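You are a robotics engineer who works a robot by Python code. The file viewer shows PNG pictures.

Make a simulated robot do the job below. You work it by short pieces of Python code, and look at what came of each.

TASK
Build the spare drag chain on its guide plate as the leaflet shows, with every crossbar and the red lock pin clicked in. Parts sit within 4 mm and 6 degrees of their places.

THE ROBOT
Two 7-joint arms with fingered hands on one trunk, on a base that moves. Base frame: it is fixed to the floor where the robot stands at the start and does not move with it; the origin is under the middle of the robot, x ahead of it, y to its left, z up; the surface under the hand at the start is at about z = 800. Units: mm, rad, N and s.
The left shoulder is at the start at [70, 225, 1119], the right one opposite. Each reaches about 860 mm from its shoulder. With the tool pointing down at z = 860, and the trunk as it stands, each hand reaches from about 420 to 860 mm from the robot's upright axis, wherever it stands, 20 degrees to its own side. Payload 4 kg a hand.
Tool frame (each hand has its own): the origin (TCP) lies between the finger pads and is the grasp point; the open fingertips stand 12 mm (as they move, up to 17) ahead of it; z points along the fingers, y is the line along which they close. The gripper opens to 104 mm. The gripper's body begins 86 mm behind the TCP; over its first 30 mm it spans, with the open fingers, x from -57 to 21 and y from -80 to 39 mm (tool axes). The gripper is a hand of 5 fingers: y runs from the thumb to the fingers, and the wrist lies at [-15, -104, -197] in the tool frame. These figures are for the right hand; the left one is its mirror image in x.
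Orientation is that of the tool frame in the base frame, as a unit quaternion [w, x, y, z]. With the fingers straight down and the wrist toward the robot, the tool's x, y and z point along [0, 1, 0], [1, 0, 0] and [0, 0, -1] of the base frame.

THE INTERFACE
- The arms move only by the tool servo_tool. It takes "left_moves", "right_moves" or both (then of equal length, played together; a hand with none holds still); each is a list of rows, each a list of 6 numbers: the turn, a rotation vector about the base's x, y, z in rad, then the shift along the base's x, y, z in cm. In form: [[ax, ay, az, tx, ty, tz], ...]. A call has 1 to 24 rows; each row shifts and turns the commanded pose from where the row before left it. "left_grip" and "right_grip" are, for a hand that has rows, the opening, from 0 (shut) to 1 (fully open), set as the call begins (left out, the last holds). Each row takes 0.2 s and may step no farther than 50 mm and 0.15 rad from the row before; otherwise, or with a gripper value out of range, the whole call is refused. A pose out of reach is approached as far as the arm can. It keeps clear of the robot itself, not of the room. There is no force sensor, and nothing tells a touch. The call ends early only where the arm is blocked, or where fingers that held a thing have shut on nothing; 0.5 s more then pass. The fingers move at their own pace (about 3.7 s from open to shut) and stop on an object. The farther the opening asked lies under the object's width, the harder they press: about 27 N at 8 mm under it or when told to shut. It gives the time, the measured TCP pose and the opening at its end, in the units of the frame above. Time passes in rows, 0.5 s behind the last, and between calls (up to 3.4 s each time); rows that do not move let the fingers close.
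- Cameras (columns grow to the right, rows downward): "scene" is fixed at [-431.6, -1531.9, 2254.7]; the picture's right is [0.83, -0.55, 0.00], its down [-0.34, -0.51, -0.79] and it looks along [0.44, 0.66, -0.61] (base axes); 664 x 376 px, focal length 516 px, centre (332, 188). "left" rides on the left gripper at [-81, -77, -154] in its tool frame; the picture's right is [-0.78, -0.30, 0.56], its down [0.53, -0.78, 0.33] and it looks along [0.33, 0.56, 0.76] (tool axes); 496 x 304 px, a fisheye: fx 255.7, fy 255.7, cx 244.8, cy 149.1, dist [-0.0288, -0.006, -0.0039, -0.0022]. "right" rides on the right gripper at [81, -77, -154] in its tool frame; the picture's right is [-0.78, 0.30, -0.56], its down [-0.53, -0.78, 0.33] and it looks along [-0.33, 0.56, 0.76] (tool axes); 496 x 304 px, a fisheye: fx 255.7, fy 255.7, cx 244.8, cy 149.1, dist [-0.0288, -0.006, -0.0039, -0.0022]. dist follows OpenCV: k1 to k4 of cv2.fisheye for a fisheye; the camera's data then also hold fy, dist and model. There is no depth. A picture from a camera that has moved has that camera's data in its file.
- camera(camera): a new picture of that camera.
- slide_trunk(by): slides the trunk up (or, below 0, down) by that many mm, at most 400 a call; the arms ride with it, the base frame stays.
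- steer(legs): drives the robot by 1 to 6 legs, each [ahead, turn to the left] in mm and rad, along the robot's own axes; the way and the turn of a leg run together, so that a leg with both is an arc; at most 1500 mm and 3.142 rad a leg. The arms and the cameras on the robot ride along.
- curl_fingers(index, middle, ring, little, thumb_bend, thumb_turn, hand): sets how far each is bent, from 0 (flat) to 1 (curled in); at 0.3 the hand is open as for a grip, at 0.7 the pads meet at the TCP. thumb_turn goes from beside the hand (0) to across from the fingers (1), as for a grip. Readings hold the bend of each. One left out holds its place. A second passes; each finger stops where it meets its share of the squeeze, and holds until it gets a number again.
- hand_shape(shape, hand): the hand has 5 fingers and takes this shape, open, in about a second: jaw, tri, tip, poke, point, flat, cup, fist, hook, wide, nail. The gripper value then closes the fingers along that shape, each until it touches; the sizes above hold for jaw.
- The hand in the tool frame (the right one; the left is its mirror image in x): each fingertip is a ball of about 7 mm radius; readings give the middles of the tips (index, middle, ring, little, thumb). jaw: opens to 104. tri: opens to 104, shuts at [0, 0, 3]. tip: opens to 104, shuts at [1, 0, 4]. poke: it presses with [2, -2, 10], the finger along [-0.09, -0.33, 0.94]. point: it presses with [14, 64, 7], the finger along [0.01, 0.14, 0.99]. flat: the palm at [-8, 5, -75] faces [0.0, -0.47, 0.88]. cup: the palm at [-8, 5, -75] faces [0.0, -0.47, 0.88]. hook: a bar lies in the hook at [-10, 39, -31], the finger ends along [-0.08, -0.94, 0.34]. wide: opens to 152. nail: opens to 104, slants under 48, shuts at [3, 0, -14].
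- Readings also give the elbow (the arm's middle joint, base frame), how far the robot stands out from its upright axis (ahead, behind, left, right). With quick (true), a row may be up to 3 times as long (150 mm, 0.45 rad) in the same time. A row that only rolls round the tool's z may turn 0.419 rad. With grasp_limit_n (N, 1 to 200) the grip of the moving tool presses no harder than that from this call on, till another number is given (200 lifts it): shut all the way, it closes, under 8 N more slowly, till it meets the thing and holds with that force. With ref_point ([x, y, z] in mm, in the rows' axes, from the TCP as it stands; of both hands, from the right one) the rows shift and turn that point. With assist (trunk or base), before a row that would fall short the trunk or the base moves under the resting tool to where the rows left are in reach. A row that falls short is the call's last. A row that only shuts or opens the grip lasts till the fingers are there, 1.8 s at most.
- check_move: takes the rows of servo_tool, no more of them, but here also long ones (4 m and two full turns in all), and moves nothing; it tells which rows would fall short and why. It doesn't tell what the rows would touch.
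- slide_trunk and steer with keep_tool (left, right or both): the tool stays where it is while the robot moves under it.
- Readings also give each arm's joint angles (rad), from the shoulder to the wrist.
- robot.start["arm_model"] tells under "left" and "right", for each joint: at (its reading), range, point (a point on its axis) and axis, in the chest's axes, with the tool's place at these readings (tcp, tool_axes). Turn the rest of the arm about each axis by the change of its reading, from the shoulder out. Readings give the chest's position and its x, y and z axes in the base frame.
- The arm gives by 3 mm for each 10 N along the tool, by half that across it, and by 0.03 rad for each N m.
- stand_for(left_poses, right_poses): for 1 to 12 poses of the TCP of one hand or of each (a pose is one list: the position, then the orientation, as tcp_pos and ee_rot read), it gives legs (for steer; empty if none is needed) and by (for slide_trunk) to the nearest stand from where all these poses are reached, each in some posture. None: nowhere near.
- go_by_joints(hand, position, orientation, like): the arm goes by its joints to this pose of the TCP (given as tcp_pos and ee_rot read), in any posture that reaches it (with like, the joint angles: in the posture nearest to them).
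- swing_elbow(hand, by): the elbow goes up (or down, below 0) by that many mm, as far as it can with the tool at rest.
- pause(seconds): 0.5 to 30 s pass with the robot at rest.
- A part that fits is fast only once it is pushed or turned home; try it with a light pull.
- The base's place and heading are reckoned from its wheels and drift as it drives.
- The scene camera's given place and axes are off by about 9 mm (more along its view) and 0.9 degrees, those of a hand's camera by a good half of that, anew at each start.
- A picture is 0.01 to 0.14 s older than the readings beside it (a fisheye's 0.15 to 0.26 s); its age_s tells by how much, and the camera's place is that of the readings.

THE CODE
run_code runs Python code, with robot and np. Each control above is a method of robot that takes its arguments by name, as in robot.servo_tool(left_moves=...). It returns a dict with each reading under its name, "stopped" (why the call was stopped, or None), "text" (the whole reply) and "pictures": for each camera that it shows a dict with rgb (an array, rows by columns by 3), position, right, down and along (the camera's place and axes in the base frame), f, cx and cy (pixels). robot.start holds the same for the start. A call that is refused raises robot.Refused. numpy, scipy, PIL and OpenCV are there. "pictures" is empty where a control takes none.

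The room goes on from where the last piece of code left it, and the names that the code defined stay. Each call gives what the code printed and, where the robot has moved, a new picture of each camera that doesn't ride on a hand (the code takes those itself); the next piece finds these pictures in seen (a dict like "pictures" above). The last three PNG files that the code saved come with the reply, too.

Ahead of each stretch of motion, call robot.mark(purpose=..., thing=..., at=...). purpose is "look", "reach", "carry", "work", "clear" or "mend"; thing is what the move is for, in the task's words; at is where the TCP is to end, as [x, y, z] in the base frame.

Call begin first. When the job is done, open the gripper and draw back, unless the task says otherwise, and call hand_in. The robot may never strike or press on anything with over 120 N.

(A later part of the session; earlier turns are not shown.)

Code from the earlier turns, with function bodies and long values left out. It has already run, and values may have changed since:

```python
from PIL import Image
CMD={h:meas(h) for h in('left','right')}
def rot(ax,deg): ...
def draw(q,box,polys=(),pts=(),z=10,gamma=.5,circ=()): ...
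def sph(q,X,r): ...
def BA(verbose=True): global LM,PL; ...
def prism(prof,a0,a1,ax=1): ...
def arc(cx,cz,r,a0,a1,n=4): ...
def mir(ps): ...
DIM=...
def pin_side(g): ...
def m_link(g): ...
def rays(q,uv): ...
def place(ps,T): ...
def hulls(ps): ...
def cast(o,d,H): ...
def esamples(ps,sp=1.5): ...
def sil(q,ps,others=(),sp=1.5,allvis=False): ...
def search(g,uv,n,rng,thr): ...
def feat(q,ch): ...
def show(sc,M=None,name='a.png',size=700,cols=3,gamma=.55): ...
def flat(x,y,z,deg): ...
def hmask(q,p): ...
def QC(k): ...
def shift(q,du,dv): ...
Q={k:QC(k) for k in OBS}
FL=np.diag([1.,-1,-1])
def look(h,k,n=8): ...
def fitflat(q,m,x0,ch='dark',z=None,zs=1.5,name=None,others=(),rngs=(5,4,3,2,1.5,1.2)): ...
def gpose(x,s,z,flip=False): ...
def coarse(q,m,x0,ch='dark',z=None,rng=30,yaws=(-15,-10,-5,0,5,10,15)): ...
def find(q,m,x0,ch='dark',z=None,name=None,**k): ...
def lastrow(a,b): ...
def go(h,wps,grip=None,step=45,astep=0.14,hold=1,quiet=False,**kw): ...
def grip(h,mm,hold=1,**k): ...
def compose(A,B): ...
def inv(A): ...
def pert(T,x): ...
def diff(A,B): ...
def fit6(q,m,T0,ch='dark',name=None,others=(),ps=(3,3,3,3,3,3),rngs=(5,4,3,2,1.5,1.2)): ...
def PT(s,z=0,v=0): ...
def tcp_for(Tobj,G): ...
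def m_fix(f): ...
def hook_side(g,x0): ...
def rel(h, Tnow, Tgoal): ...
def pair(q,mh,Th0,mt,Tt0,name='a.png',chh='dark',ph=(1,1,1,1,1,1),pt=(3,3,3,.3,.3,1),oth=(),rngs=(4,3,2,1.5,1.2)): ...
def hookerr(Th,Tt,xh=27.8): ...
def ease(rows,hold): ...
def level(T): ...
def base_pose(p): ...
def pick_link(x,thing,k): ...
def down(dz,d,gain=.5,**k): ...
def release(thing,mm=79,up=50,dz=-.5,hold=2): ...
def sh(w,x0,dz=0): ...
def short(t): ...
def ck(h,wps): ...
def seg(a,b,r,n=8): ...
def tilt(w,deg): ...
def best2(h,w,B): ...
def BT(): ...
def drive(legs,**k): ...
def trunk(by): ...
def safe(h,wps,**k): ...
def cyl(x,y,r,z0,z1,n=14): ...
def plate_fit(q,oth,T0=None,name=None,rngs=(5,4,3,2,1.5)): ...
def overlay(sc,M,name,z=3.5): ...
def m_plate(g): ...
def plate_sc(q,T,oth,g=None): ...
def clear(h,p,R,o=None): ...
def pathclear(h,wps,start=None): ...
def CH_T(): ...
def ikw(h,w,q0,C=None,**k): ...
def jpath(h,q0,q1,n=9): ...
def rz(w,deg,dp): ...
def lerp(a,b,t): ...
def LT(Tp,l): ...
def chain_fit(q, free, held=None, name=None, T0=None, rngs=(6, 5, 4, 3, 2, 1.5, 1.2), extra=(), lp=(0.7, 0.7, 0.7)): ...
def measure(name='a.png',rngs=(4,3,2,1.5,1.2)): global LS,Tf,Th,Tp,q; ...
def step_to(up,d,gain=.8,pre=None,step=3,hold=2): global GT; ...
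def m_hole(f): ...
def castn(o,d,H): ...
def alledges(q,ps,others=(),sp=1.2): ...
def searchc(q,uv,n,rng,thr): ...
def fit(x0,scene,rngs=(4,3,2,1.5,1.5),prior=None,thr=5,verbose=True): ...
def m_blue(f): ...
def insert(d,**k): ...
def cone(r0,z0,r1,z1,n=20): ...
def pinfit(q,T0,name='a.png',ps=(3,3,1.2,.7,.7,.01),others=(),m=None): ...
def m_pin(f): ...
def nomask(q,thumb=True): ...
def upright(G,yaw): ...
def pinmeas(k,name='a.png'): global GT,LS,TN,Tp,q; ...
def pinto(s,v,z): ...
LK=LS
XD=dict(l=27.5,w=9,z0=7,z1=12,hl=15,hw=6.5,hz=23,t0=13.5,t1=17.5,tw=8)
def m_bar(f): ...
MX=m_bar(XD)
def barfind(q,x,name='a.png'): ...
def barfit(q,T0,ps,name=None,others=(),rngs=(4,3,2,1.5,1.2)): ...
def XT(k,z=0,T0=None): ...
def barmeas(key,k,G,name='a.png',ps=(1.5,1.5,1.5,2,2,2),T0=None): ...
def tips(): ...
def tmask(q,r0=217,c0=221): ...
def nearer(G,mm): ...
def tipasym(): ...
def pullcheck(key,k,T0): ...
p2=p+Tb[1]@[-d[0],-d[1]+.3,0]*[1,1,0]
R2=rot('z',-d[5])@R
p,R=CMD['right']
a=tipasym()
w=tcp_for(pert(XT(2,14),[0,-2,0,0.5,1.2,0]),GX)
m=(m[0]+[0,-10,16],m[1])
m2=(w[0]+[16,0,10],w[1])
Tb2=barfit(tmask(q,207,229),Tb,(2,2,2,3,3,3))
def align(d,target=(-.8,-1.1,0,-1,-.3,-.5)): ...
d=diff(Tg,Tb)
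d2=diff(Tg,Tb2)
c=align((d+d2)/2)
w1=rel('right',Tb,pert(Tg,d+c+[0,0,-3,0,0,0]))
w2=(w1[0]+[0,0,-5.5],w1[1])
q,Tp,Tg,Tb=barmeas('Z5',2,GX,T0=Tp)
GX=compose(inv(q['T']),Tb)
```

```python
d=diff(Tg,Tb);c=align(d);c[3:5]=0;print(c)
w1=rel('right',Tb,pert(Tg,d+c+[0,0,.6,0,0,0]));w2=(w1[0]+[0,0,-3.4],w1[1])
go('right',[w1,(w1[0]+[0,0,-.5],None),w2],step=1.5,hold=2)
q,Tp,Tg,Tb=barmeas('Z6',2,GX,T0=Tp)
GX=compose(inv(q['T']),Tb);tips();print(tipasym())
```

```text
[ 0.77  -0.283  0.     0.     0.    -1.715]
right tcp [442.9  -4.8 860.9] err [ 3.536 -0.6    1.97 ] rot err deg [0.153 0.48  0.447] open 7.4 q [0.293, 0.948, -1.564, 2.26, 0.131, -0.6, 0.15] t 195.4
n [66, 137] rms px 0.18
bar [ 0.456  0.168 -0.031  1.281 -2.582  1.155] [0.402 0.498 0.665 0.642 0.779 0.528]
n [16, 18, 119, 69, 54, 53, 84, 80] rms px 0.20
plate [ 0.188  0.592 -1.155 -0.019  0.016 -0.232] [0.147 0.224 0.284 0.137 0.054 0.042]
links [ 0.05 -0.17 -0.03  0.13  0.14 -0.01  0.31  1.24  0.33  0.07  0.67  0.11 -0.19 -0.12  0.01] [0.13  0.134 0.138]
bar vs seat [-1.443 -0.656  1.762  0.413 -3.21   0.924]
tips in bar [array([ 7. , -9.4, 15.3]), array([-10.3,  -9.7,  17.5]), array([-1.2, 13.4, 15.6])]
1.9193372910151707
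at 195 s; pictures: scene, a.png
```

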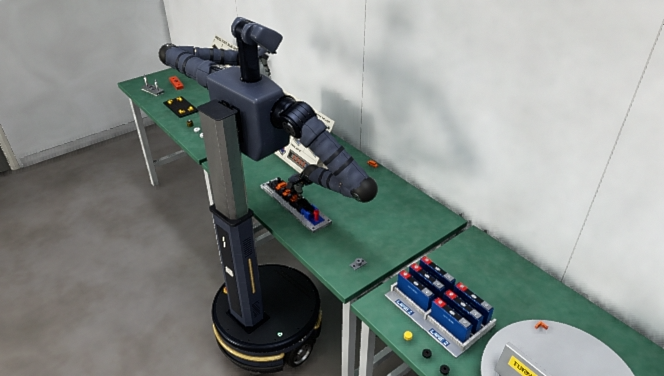

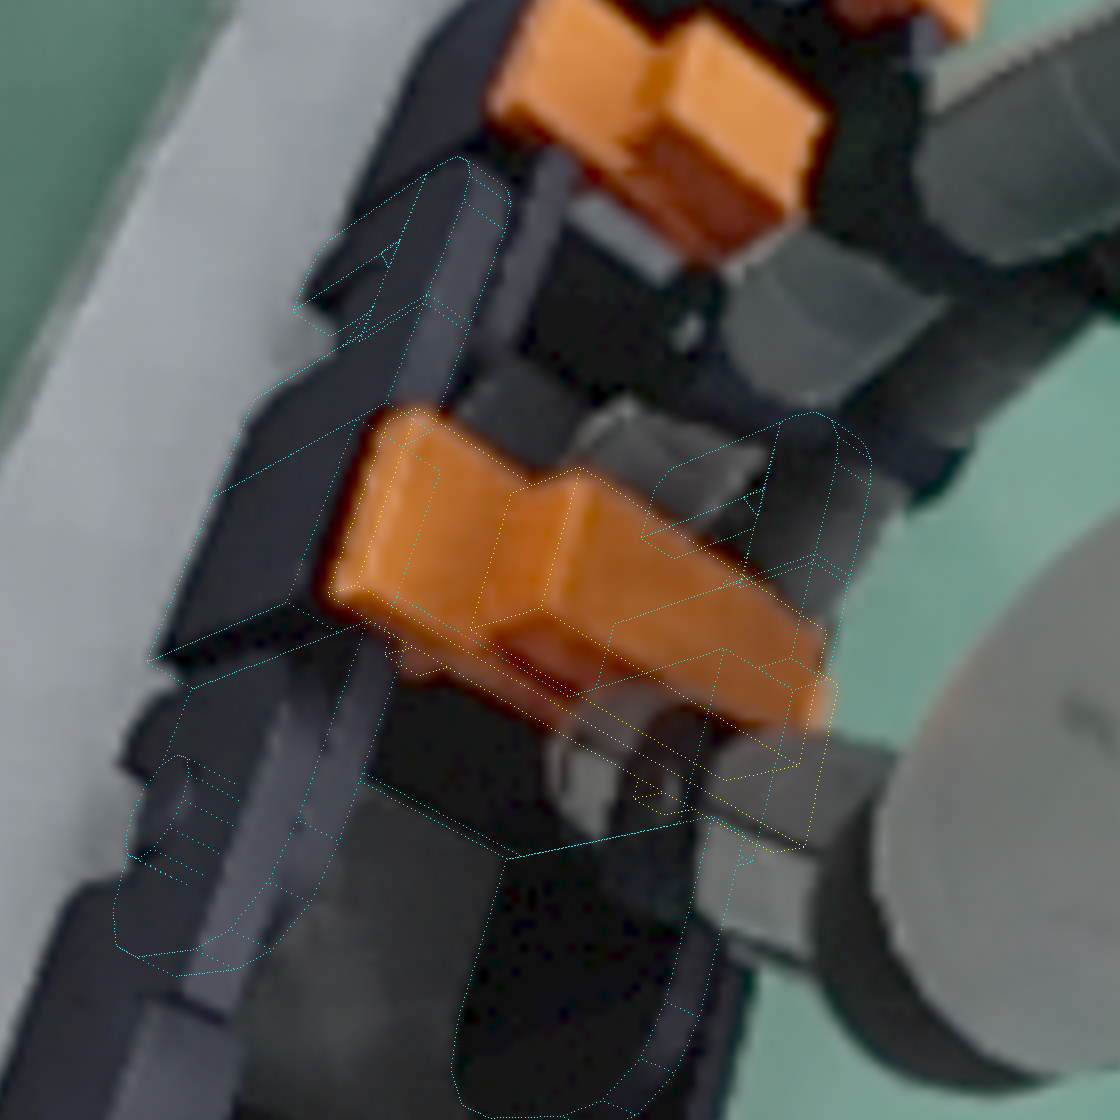

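```python
p,R=CMD['right']
robot.mark(purpose='mend',thing='third crossbar',at=(p+[0,0,4]).tolist())
go('right',[(p+[-.2,.4,3.9],rot('z',-.5)@R)],step=4,hold=2)
q,Tp,Tg,Tb=barmeas('Z7',2,GX,T0=Tp)
GX=compose(inv(q['T']),Tb);tips();print(tipasym())
```

```text
right tcp [441.7  -5.  862.7] err [ 2.536 -1.2   -0.13 ] rot err deg [0.175 0.384 0.485] open 7.4 q [0.286, 0.949, -1.557, 2.267, 0.122, -0.609, 0.159] t 196.1
n [65, 141] rms px 0.17
bar [-0.151 -0.551 -0.71  -1.299  2.143  0.014] [0.369 0.394 0.502 0.628 0.718 0.464]
n [18, 17, 118, 67, 50, 48, 92, 82] rms px 0.20
plate [ 0.444  0.166  1.317 -0.114 -0.079  0.024] [0.15  0.221 0.284 0.135 0.054 0.042]
links [ 0.07 -0.16 -0.04  0.12  0.11  0.03  0.5   1.18  0.19  0.08  0.61  0.08 -0.21 -0.14 -0.02] [0.131 0.133 0.137]
bar vs seat [-1.414 -0.908  3.012 -0.829 -1.163  0.532]
tips in bar [array([  8.1, -10.5,  16.3]), array([-10.8,  -9.5,  17.6]), array([-1.6, 13.6, 16.6])]
1.7789370170045817
at 196 s; pictures: scene, a.png
```

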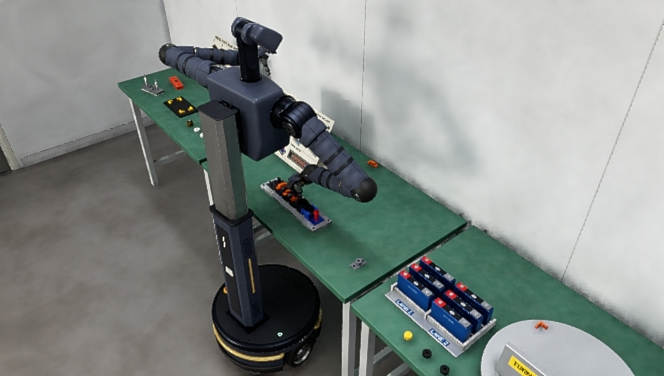

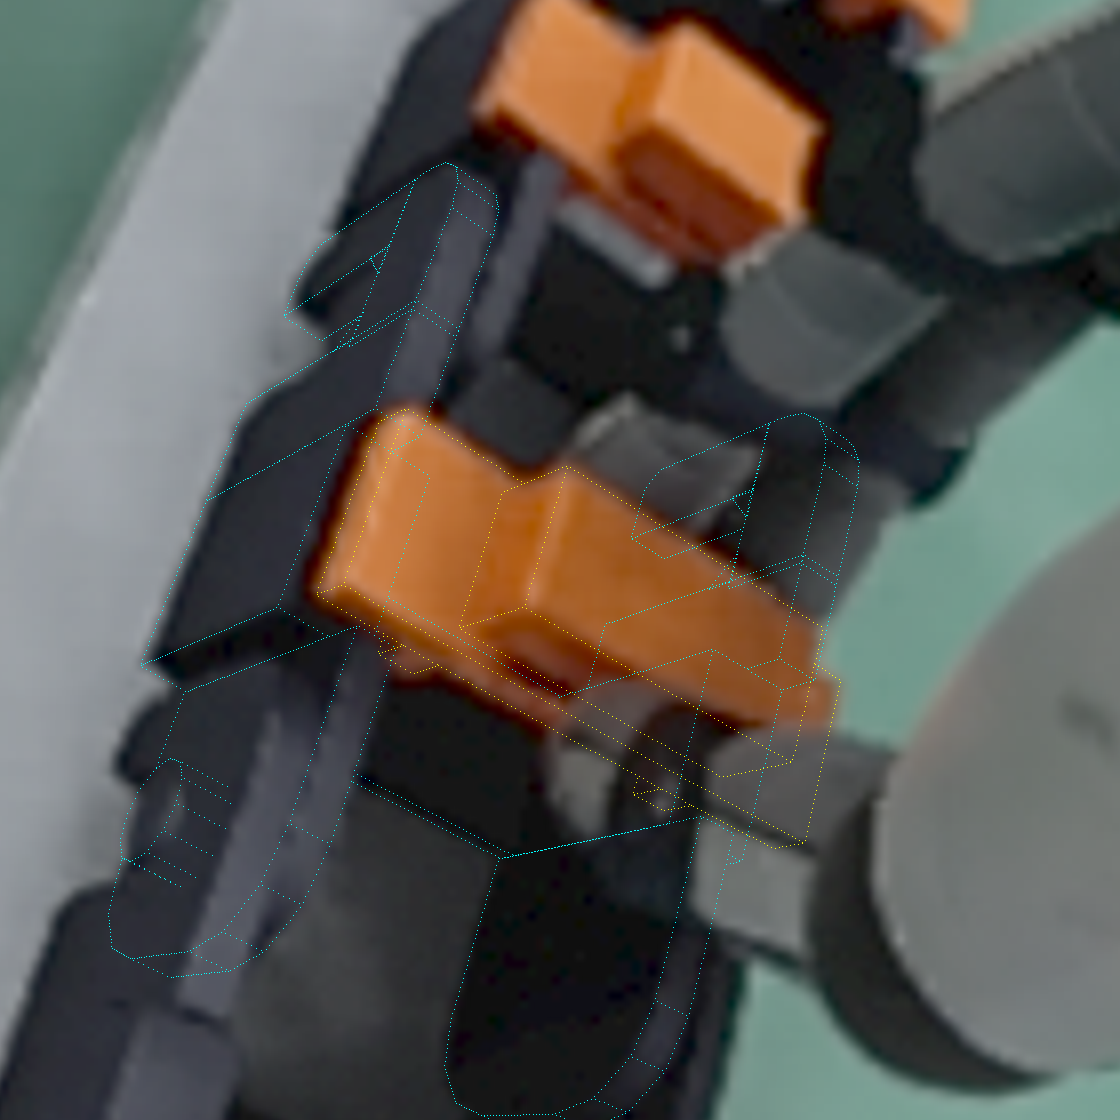

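```python
d=diff(Tg,Tb)
w1=rel('right',Tb,pert(Tg,d+[0.1,-.65,1.3,0,0.6,-.9]));w2=(w1[0]+[0,0,-3.8],w1[1])
robot.mark(purpose='carry',thing='third crossbar',at=w2[0].tolist())
go('right',[w1,(w1[0]+[0,0,-.1],None),w2],step=1.9,hold=2)
q,Tp,Tg,Tb=barmeas('Z8',2,GX,T0=Tp)
GX=compose(inv(q['T']),Tb);tips();print(tipasym())
```

```text
right tcp [441.3  -4.4 861.7] err [ 2.522 -1.174  1.338] rot err deg [0.407 0.332 0.454] open 7.4 q [0.251, 0.946, -1.538, 2.265, 0.075, -0.614, 0.182] t 197.6
n [65, 140] rms px 0.17
bar [-0.027 -0.082  0.02  -0.259 -1.339 -0.692] [0.358 0.432 0.612 0.54  0.785 0.508]
n [14, 17, 120, 73, 52, 49, 97, 69] rms px 0.20
plate [-0.607 -0.136 -0.168  0.152  0.163  0.026] [0.146 0.233 0.293 0.14  0.055 0.044]
links [-0.01 -0.18  0.    0.14  0.13 -0.04  0.37  1.49 -0.01  0.33  1.26  0.01 -0.19 -0.17 -0.01] [0.13  0.134 0.139]
bar vs seat [-1.473 -2.324  1.424 -1.317 -1.738 -0.878]
tips in bar [array([ 7.8, -9.7, 15.7]), array([-10.2,  -9.7,  17.8]), array([-1.4, 13.6, 16.6])]
1.9452258926354213
at 198 s; pictures: scene, a.png
```

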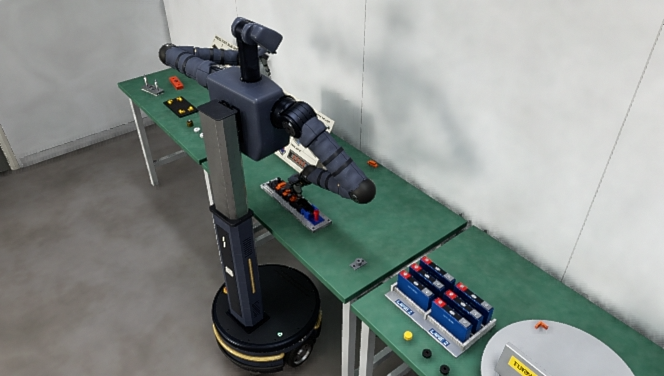

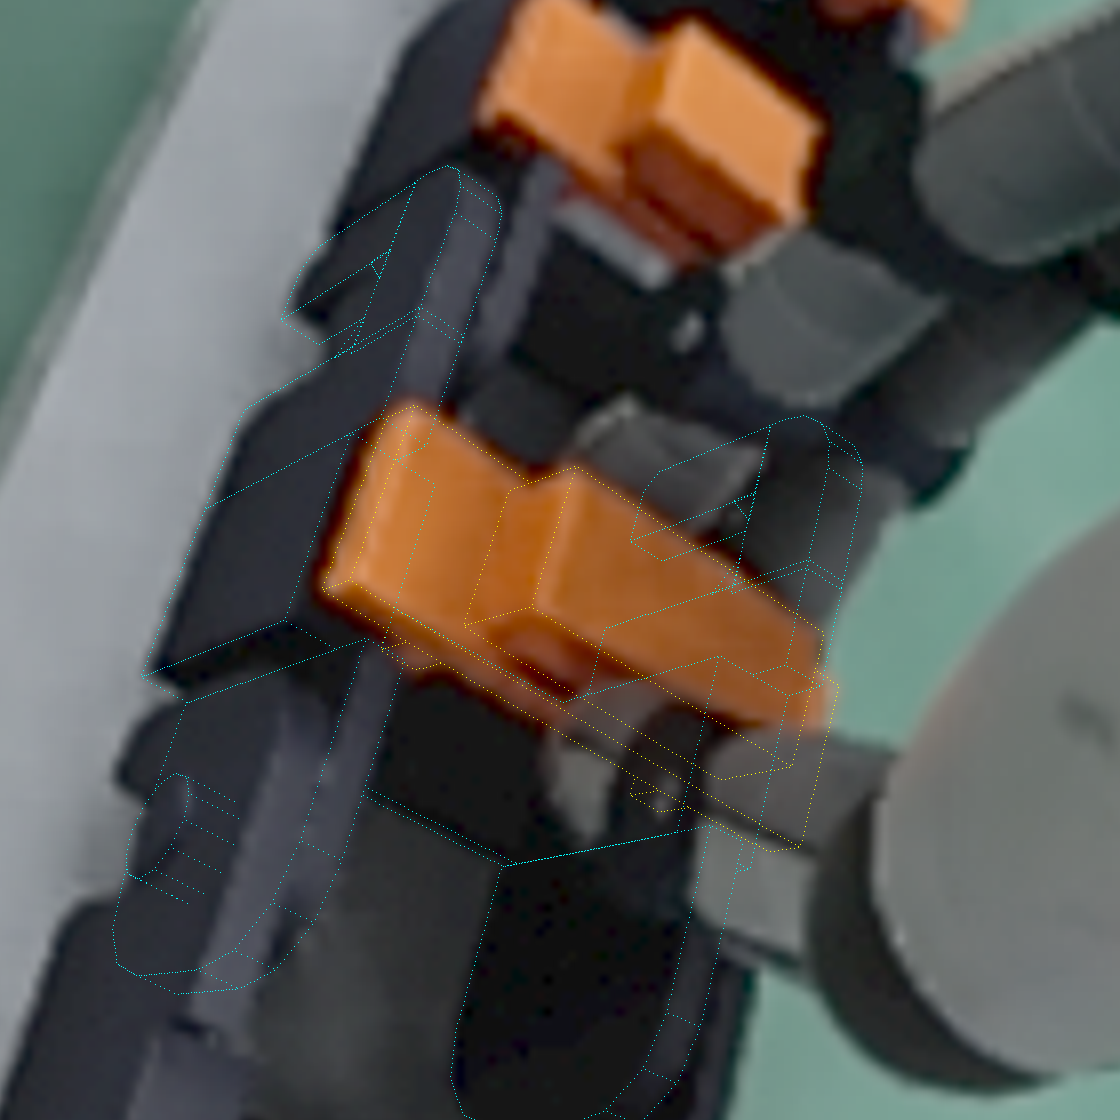

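```python
import io,contextlib
def corners(key,k,Tb0=None,G=None,done=()):
    q=Q[key]
    with contextlib.redirect_stdout(io.StringIO()):
        Tb=barfit(tmask(q,207,229),compose(q['T'],G),(3,3,3,5,5,5),rngs=(5,4,3,2,1.5,1.2))
        ex=[(MX,compose(inv(PT(0)),XT(j))) for j in done]
        Tp,ls,_=chain_fit(q,[k-1,k,k+1],extra=ex+[(MX,compose(inv(PT(0)),Tb))],lp=(1,1.5,1))
    Tg=pert(LT(Tp,ls[k]),[0,0,DIM['hb']-XD['z0'],0,0,90]);I=inv(Tg);D=compose(I,Tb);cam=I[0]+I[1]@(q['T'][0]+q['T'][1]@[81,-77,-154.])
    out=[]
    for x in(27.65,-27.65):
        P=D[0]+D[1]@[x,0,5.5];u=(cam-P)/(cam-P)[2];out.append(((P-[x,0,5.5]).round(2),'at z5',(P+u*(10.5-P[2])-[x,0,5.5])[:2].round(2),'at z0',(P+u*(5.5-P[2])-[x,0,5.5])[:2].round(2)))
    print(key,(ls[k]).round(2),diff(Tg,Tb).round(2));print('   near',*out[0]);print('   far ',*out[1])
for key in('Y5','Y6'):corners(key,1,G=GX,done=[0])
for key in('Z5','Z6','Z7','Z8'):corners(key,2,G=GX,done=[0,1])
W=Image.new('RGB',(1500,1200))
for i,key in enumerate(('Y5','Y6','Z5','Z6','Z7','Z8')):W.paste(draw(Q[key],(185,160,227,210),z=12,gamma=.4),(500*(i%3),600*(i//3)))
W.save('a.png')
```

```text
Y5 [197.17   0.79   0.02] [-0.49 -0.99  2.24 -1.22 -0.79 -0.38]
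   near [-0.57 -1.06  2.62] at z5 [0.38 0.28] at z0 [-1.61 -2.53]
   far  [-0.56 -0.69  1.86] at z5 [1.78 1.06] at z0 [-1.95 -1.73]
Y6 [197.03   1.05  -0.06] [-1.61 -1.32 -1.61  0.02  1.25 -1.6 ]
   near [-1.51 -2.09 -2.21] at z5 [1.41 2.06] at z0 [-0.61 -0.82]
   far  [-1.47 -0.56 -1.  ] at z5 [3.12 2.87] at z0 [-0.71  0.02]
Z5 [141.66   0.33   0.55] [-1.38 -0.34  3.43 -0.25 -0.65  0.91]
   near [-1.45  0.13  3.74] at z5 [-0.94  0.85] at z0 [-2.98 -2.02]
   far  [-1.44 -0.75  3.12] at z5 [-0.    0.34] at z0 [-3.82 -2.56]
Z6 [141.71   1.34   0.52] [-0.76 -0.14  2.35  0.94 -4.51  1.41]
   near [-1.29  0.42  4.52] at z5 [-1.09  0.7 ] at z0 [-3.2  -2.12]
   far  [-1.1  -0.9   0.15] at z5 [2.6 1.8] at z0 [-1.22 -0.99]
Z7 [141.95   1.28   0.37] [-1.61 -0.82  2.89 -0.29 -0.81  0.11]
   near [-1.69 -0.74  3.28] at z5 [-0.96  0.22] at z0 [-3.06 -2.57]
   far  [-1.68 -0.85  2.49] at z5 [0.25 0.54] at z0 [-3.6  -2.23]
Z8 [141.81   1.69   0.11] [-1.43 -2.29  1.47 -1.15 -1.9  -0.73]
   near [-1.63 -2.52  2.39] at z5 [-0.46 -1.05] at z0 [-2.7  -3.87]
   far  [-1.6  -1.84  0.54] at z5 [1.96 0.62] at z0 [-2.03 -2.14]
at 198 s; pictures: a.png
```

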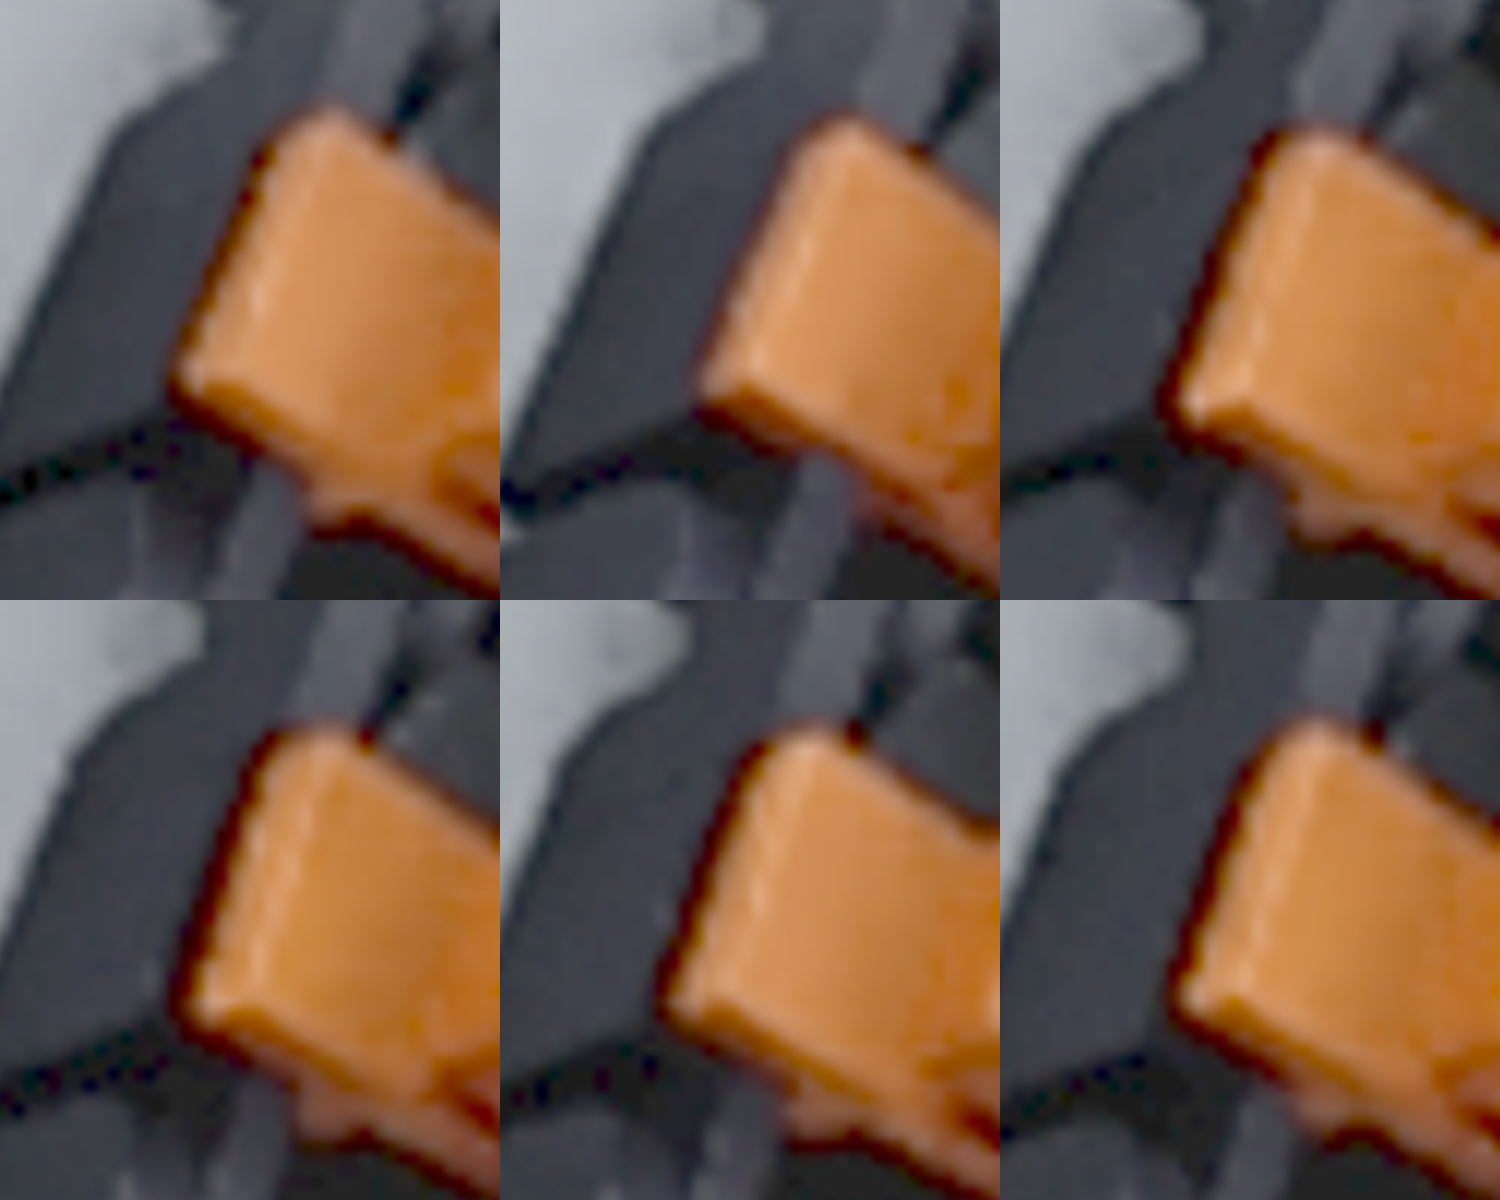

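```python
d=diff(Tg,Tb)
w1=rel('right',Tb,pert(Tg,d+[-0.2,.75,2.3,0,0,.35]));w2=(w1[0]+[0,0,-3.3],w1[1])
go('right',[w1,(w1[0]+[0,0,-.1],None),w2],step=2.5,hold=2)
q,Tp,Tg,Tb=barmeas('Z9',2,GX,T0=Tp)
GX=compose(inv(q['T']),Tb);tips();print(tipasym());corners('Z9',2,G=GX,done=[0,1])
```

```text
right tcp [442.   -3.9 860.3] err [2.982 0.027 0.932] rot err deg [ 0.522  0.341 -0.005] open 7.7 q [0.25, 0.946, -1.536, 2.264, 0.075, -0.611, 0.182] t 198.9
n [67, 141] rms px 0.14
bar [ 0.61  -0.414  0.467 -1.289 -1.843 -3.033] [0.354 0.435 0.591 0.574 0.801 0.522]
n [18, 17, 119, 74, 49, 53, 94, 70] rms px 0.21
plate [-0.544  0.337 -0.864 -0.15  -0.136  0.003] [0.151 0.234 0.293 0.14  0.056 0.044]
links [ 0.06 -0.22 -0.01  0.1  -0.21 -0.05  0.49  1.18 -0.47  0.59  1.39 -0.11 -0.27  0.01  0.13] [0.133 0.134 0.139]
bar vs seat [-1.253 -2.763  1.359 -2.451 -3.764 -3.249]
tips in bar [array([  7.2, -10. ,  14.6]), array([-10.1,  -9.9,  17.6]), array([-1.4, 14.3, 15.7])]
2.1826098009544026
Z9 [141.97   1.19  -0.47] [-1.15 -2.25  1.99 -2.16 -3.17 -3.6 ]
   near [-1.54 -3.74  3.54] at z5 [-0.9  -2.89] at z0 [-3.1  -5.81]
   far  [-1.35 -0.33  0.42] at z5 [2.25 2.19] at z0 [-1.68 -0.56]
at 199 s; pictures: scene, a.png
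```

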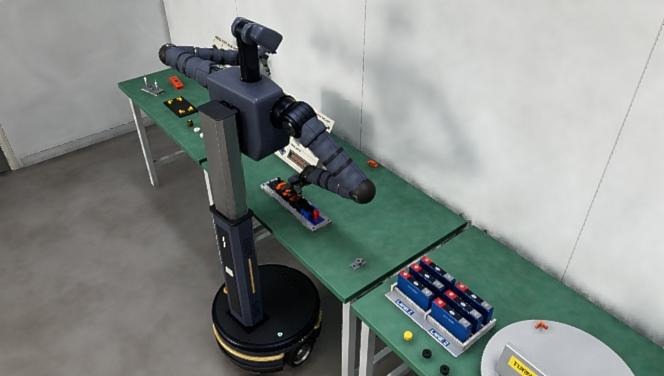

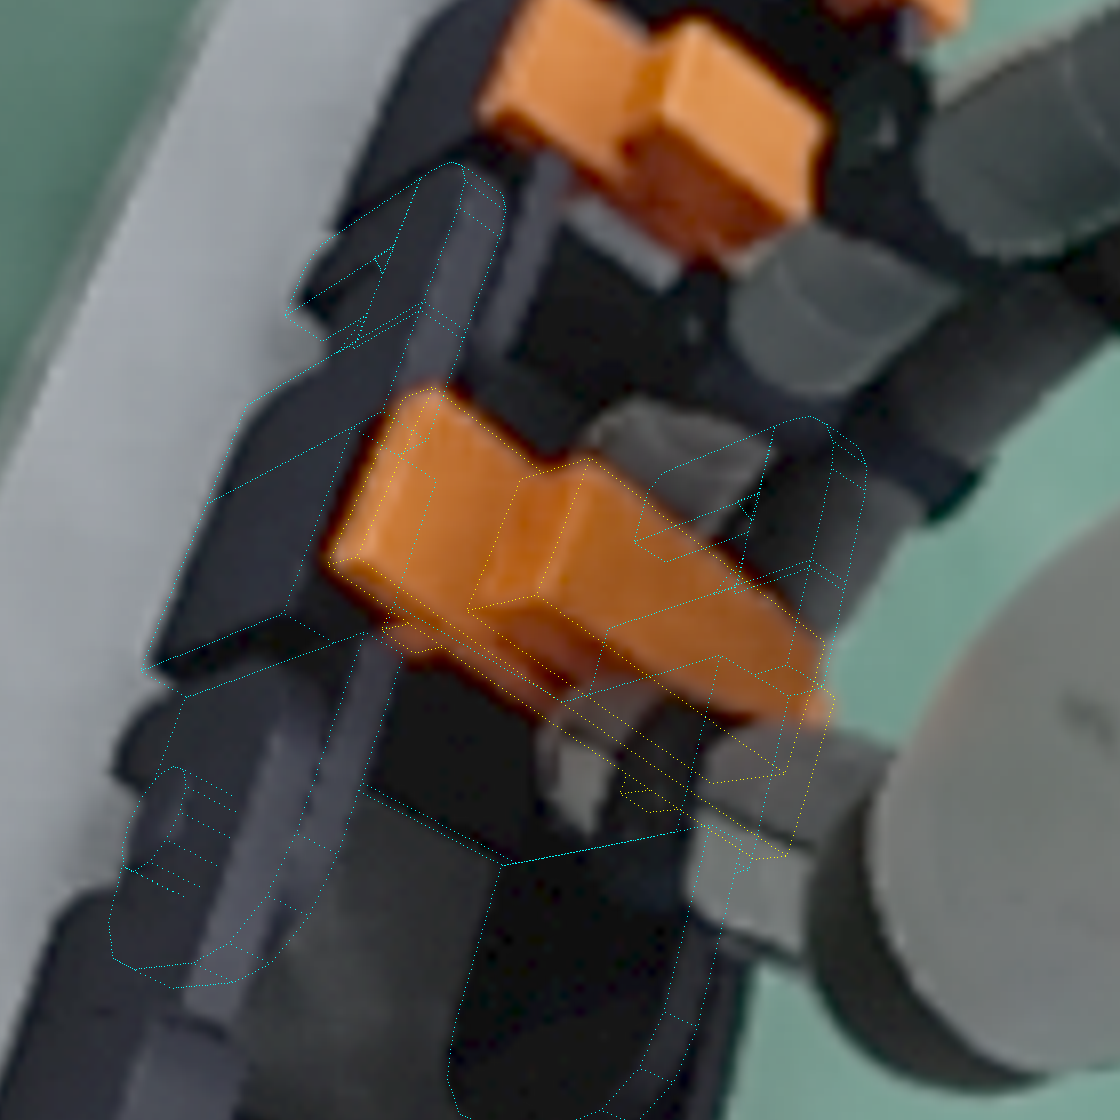

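```python
d=diff(Tg,Tb)
w1=rel('right',Tb,pert(Tg,d+[0,1.6,0,0.5,2,4.0]))
robot.mark(purpose='mend',thing='third crossbar',at=w1[0].tolist())
go('right',[(w1[0],w1[1],3,.021)],hold=2)
q,Tp,Tg,Tb=barmeas('Z10',2,GX,T0=Tp)
GX=compose(inv(q['T']),Tb);tips();print(tipasym());corners('Z10',2,G=GX,done=[0,1])
```

```text
right tcp [441.5  -4.2 860.5] err [3.116 0.926 0.98 ] rot err deg [0.671 0.416 0.417] open 7.4 q [0.293, 0.948, -1.578, 2.264, 0.098, -0.599, 0.108] t 200.2
n [69, 145] rms px 0.15
bar [ 0.515 -0.122  0.043  0.358 -0.38  -2.638] [0.336 0.431 0.577 0.609 0.724 0.521]
n [15, 17, 119, 61, 44, 51, 101, 72] rms px 0.20
plate [-0.813  0.522 -0.283  0.346 -0.007  0.067] [0.157 0.228 0.281 0.137 0.053 0.044]
links [ 0.14 -0.02  0.01  0.08  0.22  0.02  0.22  1.51  0.12  0.52  1.1   0.04 -0.23 -0.21  0.02] [0.132 0.135 0.138]
bar vs seat [-1.635 -2.707  1.786 -1.613 -1.84  -2.408]
tips in bar [array([ 7.2, -9.4, 14.6]), array([-10. , -10.1,  17.7]), array([-2.5, 14.4, 15.6])]
2.313587265452915
Z10 [141.59   1.74   0.27] [-1.64 -2.47  1.98 -1.16 -1.7  -2.74]
   near [-1.84 -3.67  2.81] at z5 [-0.86 -2.3 ] at z0 [-3.1  -5.41]
   far  [-1.75 -1.04  1.14] at z5 [1.36 1.26] at z0 [-2.68 -1.73]
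at 200 s; pictures: scene, a.png
```

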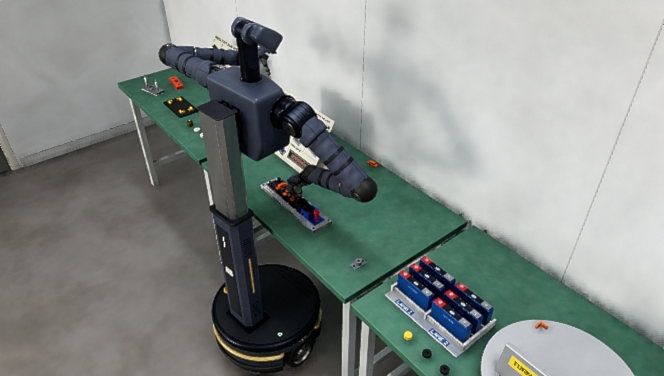

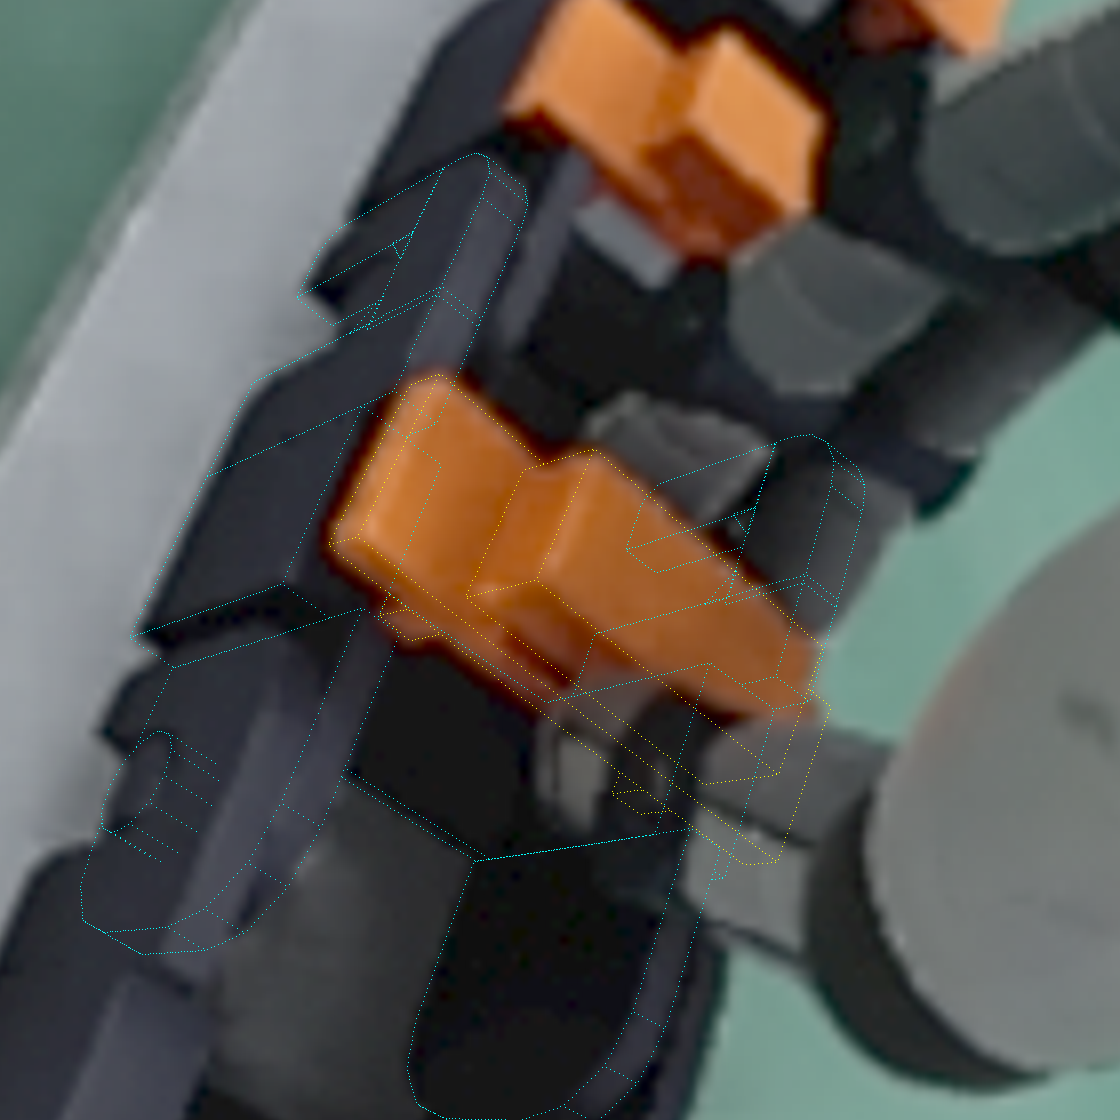

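```python
p,R=CMD['right']
go('right',[(p+[0,-.4,1.4],rot('z',.4)@R)],step=.5,hold=2)
q,Tp,Tg,Tb=barmeas('Z11',2,GX,T0=Tp)
GX=compose(inv(q['T']),Tb);tips();print(tipasym());corners('Z11',2,G=GX,done=[0,1])
```

```text
right tcp [441.6  -6.6 860.9] err [ 3.216 -1.074 -0.02 ] rot err deg [0.412 0.269 0.568] open 7.9 q [0.3, 0.949, -1.585, 2.264, 0.106, -0.6, 0.098] t 201.5
n [64, 138] rms px 0.16
bar [-0.542  0.232 -0.093  0.007  2.891  3.64 ] [0.35  0.425 0.547 0.633 0.755 0.474]
n [15, 17, 120, 64, 48, 54, 99, 84] rms px 0.19
plate [ 0.531 -0.908  1.822 -0.122  0.078  0.167] [0.15  0.221 0.265 0.137 0.051 0.042]
links [ 0.11  0.01  0.08  0.05 -0.01  0.04  0.05  0.97 -0.17  0.4   1.33 -0.1  -0.15 -0.08  0.1 ] [0.131 0.134 0.136]
bar vs seat [-1.156 -1.234  1.236 -1.609  1.014  1.763]
tips in bar [array([  6.4, -10.1,  15. ]), array([ -9.7, -10.4,  17.7]), array([-1.9, 14.3, 15.6])]
2.0271793526343975
Z11 [141.34   1.08  -0.07] [-1.38 -1.3   1.06 -1.33  1.33  1.51]
   near [-1.27 -0.45  0.4 ] at z5 [0.73 2.34] at z0 [-1.45 -0.69]
   far  [-1.24 -1.89  1.7 ] at z5 [1.42 0.16] at z0 [-2.62 -2.95]
at 201 s; pictures: scene, a.png
```

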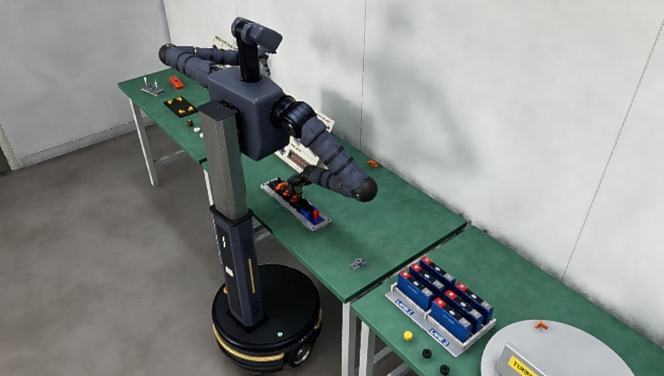

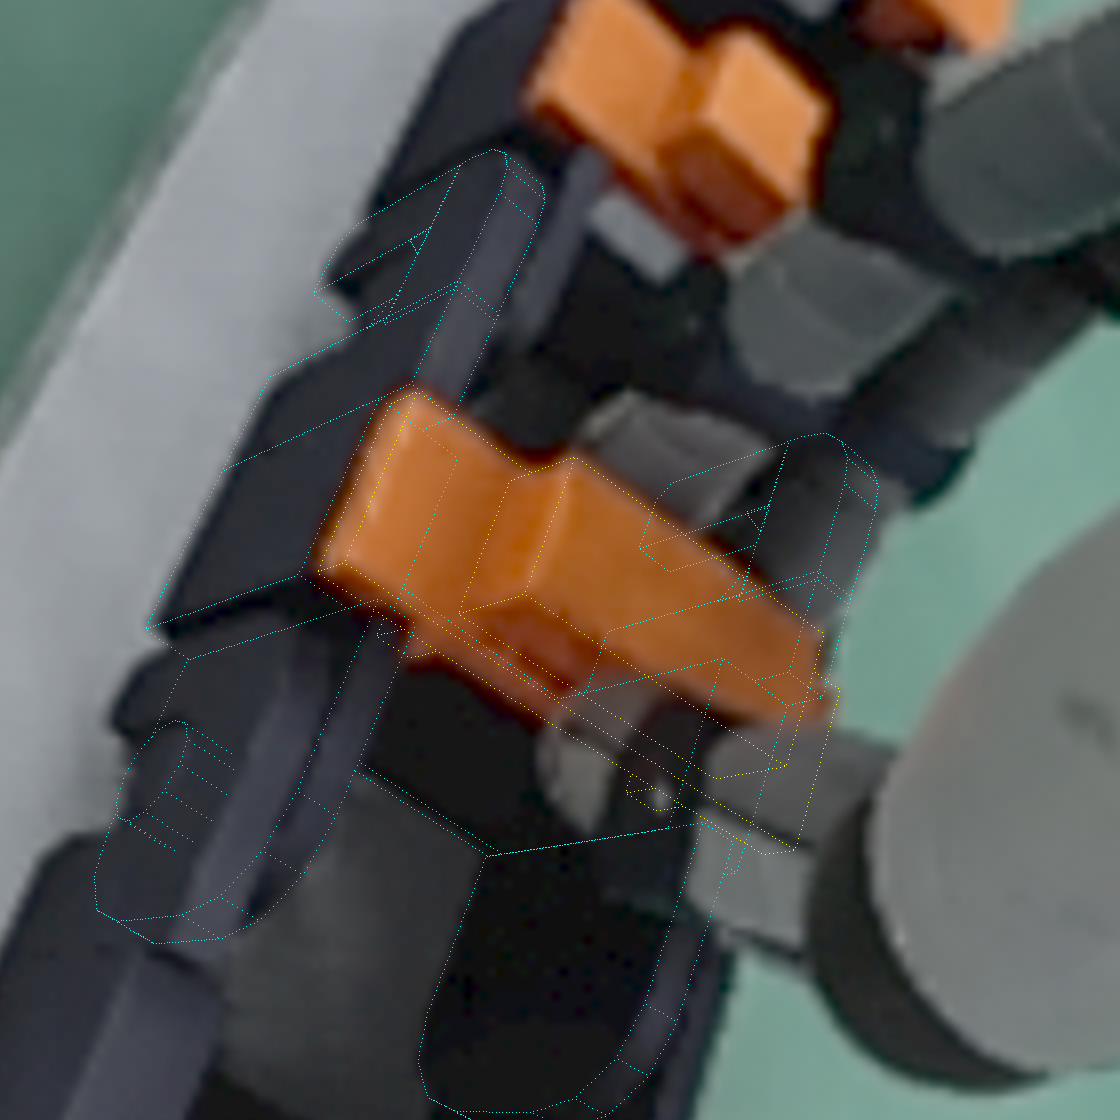

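```python
p,R=CMD['right'];R=rot('z',-1.3)@R;p=p+[.5,0,0];P_in=(p.copy(),R.copy())
robot.mark(purpose='work',thing='third crossbar',at=(p+[0,0,-4]).tolist())
go('right',[(p+[0,0,-4],R)],step=2,hold=2)
q,Tp,Tg,Tb=barmeas('Z12',2,GX,T0=Tp,name='b.png');GX=compose(inv(q['T']),Tb)
d=diff(Tg,Tb);assert d[2]<0.3 and abs(d[4])<2.5
go('right',[(p+[0,0,-12.3],R)],step=3,hold=2)
q,Tp2,Tg,Tb=barmeas('Z13',2,GX,T0=Tp);GX=compose(inv(q['T']),Tb);tips()
```

```text
right tcp [440.3  -6.4 857.5] err [ 1.416 -0.874  0.58 ] rot err deg [0.393 0.32  0.377] open 8.0 q [0.274, 0.946, -1.566, 2.257, 0.077, -0.6, 0.122] t 202.5
n [60, 135] rms px 0.15
bar [-0.314 -0.116  0.226  0.1   -0.435  0.811] [0.352 0.422 0.55  0.664 0.724 0.456]
n [15, 17, 120, 65, 46, 56, 90, 74] rms px 0.20
plate [-0.31   1.14  -0.849 -0.064  0.091 -0.523] [0.147 0.219 0.254 0.136 0.05  0.043]
links [ 0.07  0.01  0.07  0.06  0.09  0.04  0.1   0.96  0.36  0.42  1.34 -0.26 -0.16 -0.11  0.11] [0.131 0.134 0.129]
bar vs seat [-1.445 -1.653 -1.336 -1.566  0.521  1.209]
right tcp [439.8  -4.4 856.9] err [0.916 1.126 8.28 ] rot err deg [ 0.621 -0.023  0.606] open 8.8 q [0.269, 0.942, -1.564, 2.253, 0.072, -0.599, 0.12] t 204.0
n [58, 138] rms px 0.15
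bar [-0.663  0.808  1.069  0.617 -0.384 -0.138] [0.376 0.471 0.618 0.65  0.783 0.496]
n [14, 17, 121, 63, 44, 60, 88, 69] rms px 0.21
plate [-0.28  -0.454 -5.629  0.188  0.056 -0.015] [0.15  0.229 0.264 0.141 0.051 0.044]
links [ 0.09  0.1   0.1   0.08  0.07  0.01  0.16  0.94  0.41  0.44  1.27 -0.1  -0.21 -0.14  0.05] [0.131 0.135 0.139]
bar vs seat [-1.455 -1.499 -1.269 -1.059  0.438  1.113]
tips in bar [array([  6.8, -10.2,  14.3]), array([ -9.8, -10.9,  17.6]), array([-1.3, 12.3, 14.9])]
at 204 s; pictures: scene, b.png, a.png
```

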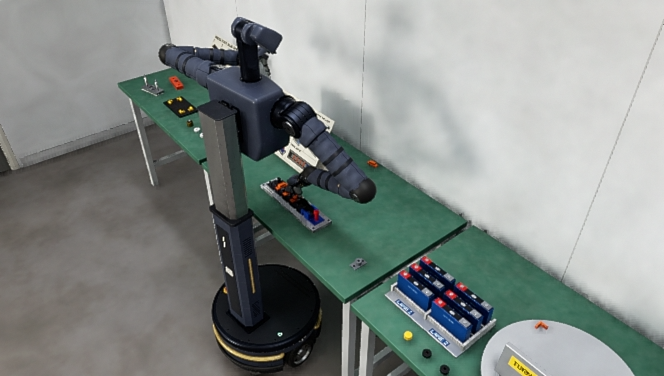

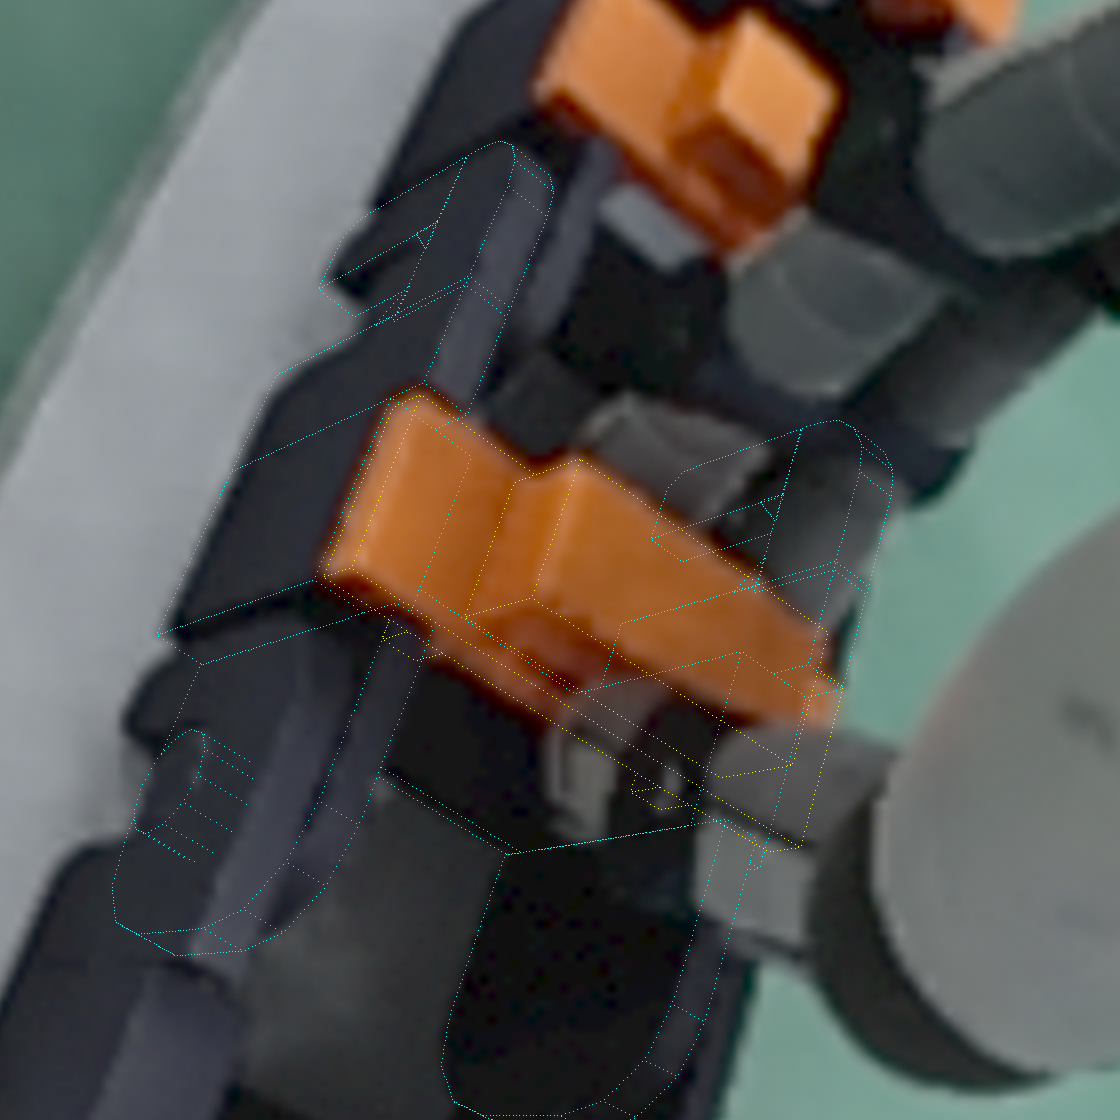

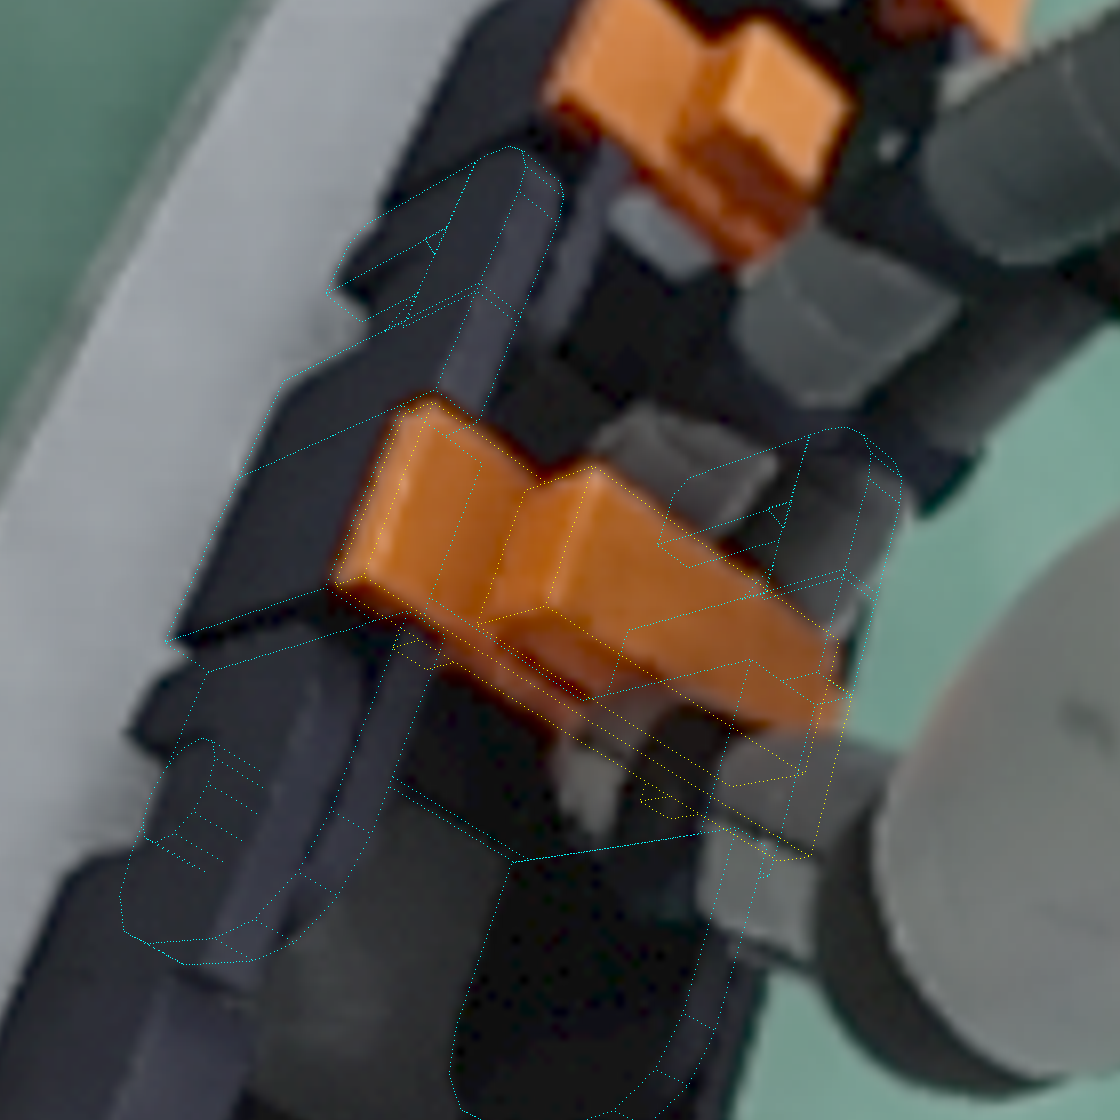

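```python
LK[2]=LK[2]+[.15,.9,.2];LK[3]=LK[3]+[.4,1.3,-.15]
go('right',[(P_in[0]+[0,0,0],P_in[1])],step=4.5,hold=2)
pullcheck('Z14',2,Tp)
```

```text
right tcp [441.8  -7.2 858.2] err [ 2.916 -1.674 -2.72 ] rot err deg [0.269 0.192 0.594] open 7.9 q [0.274, 0.948, -1.564, 2.267, 0.08, -0.614, 0.117] t 205.1
n [58, 135] rms px 0.16
bar [-0.075 -0.387 -0.476 -1.196  0.25  -0.062] [0.41  0.541 0.707 0.7   0.955 0.591]
n [15, 17, 120, 66, 49, 40, 87, 83] rms px 0.19
plate [-0.186 -0.175  2.058 -0.177  0.019 -0.038] [0.149 0.228 0.276 0.131 0.051 0.043]
links [ 0.03  0.13  0.09  0.07 -0.22  0.01  0.55 -1.77 -0.29  0.24 -0.64 -1.31 -0.16  0.14  0.15] [0.13  0.138 0.124]
n [39] rms px 0.19
fit6 [-0.257 -0.517  1.482  3.429 -1.506  0.084] [0.375 0.307 0.5   1.264 0.986 0.405]
bar vs link [-0.416 -1.98  -0.892 -0.583  3.646  1.255]
at 205 s; pictures: scene, a.png
```

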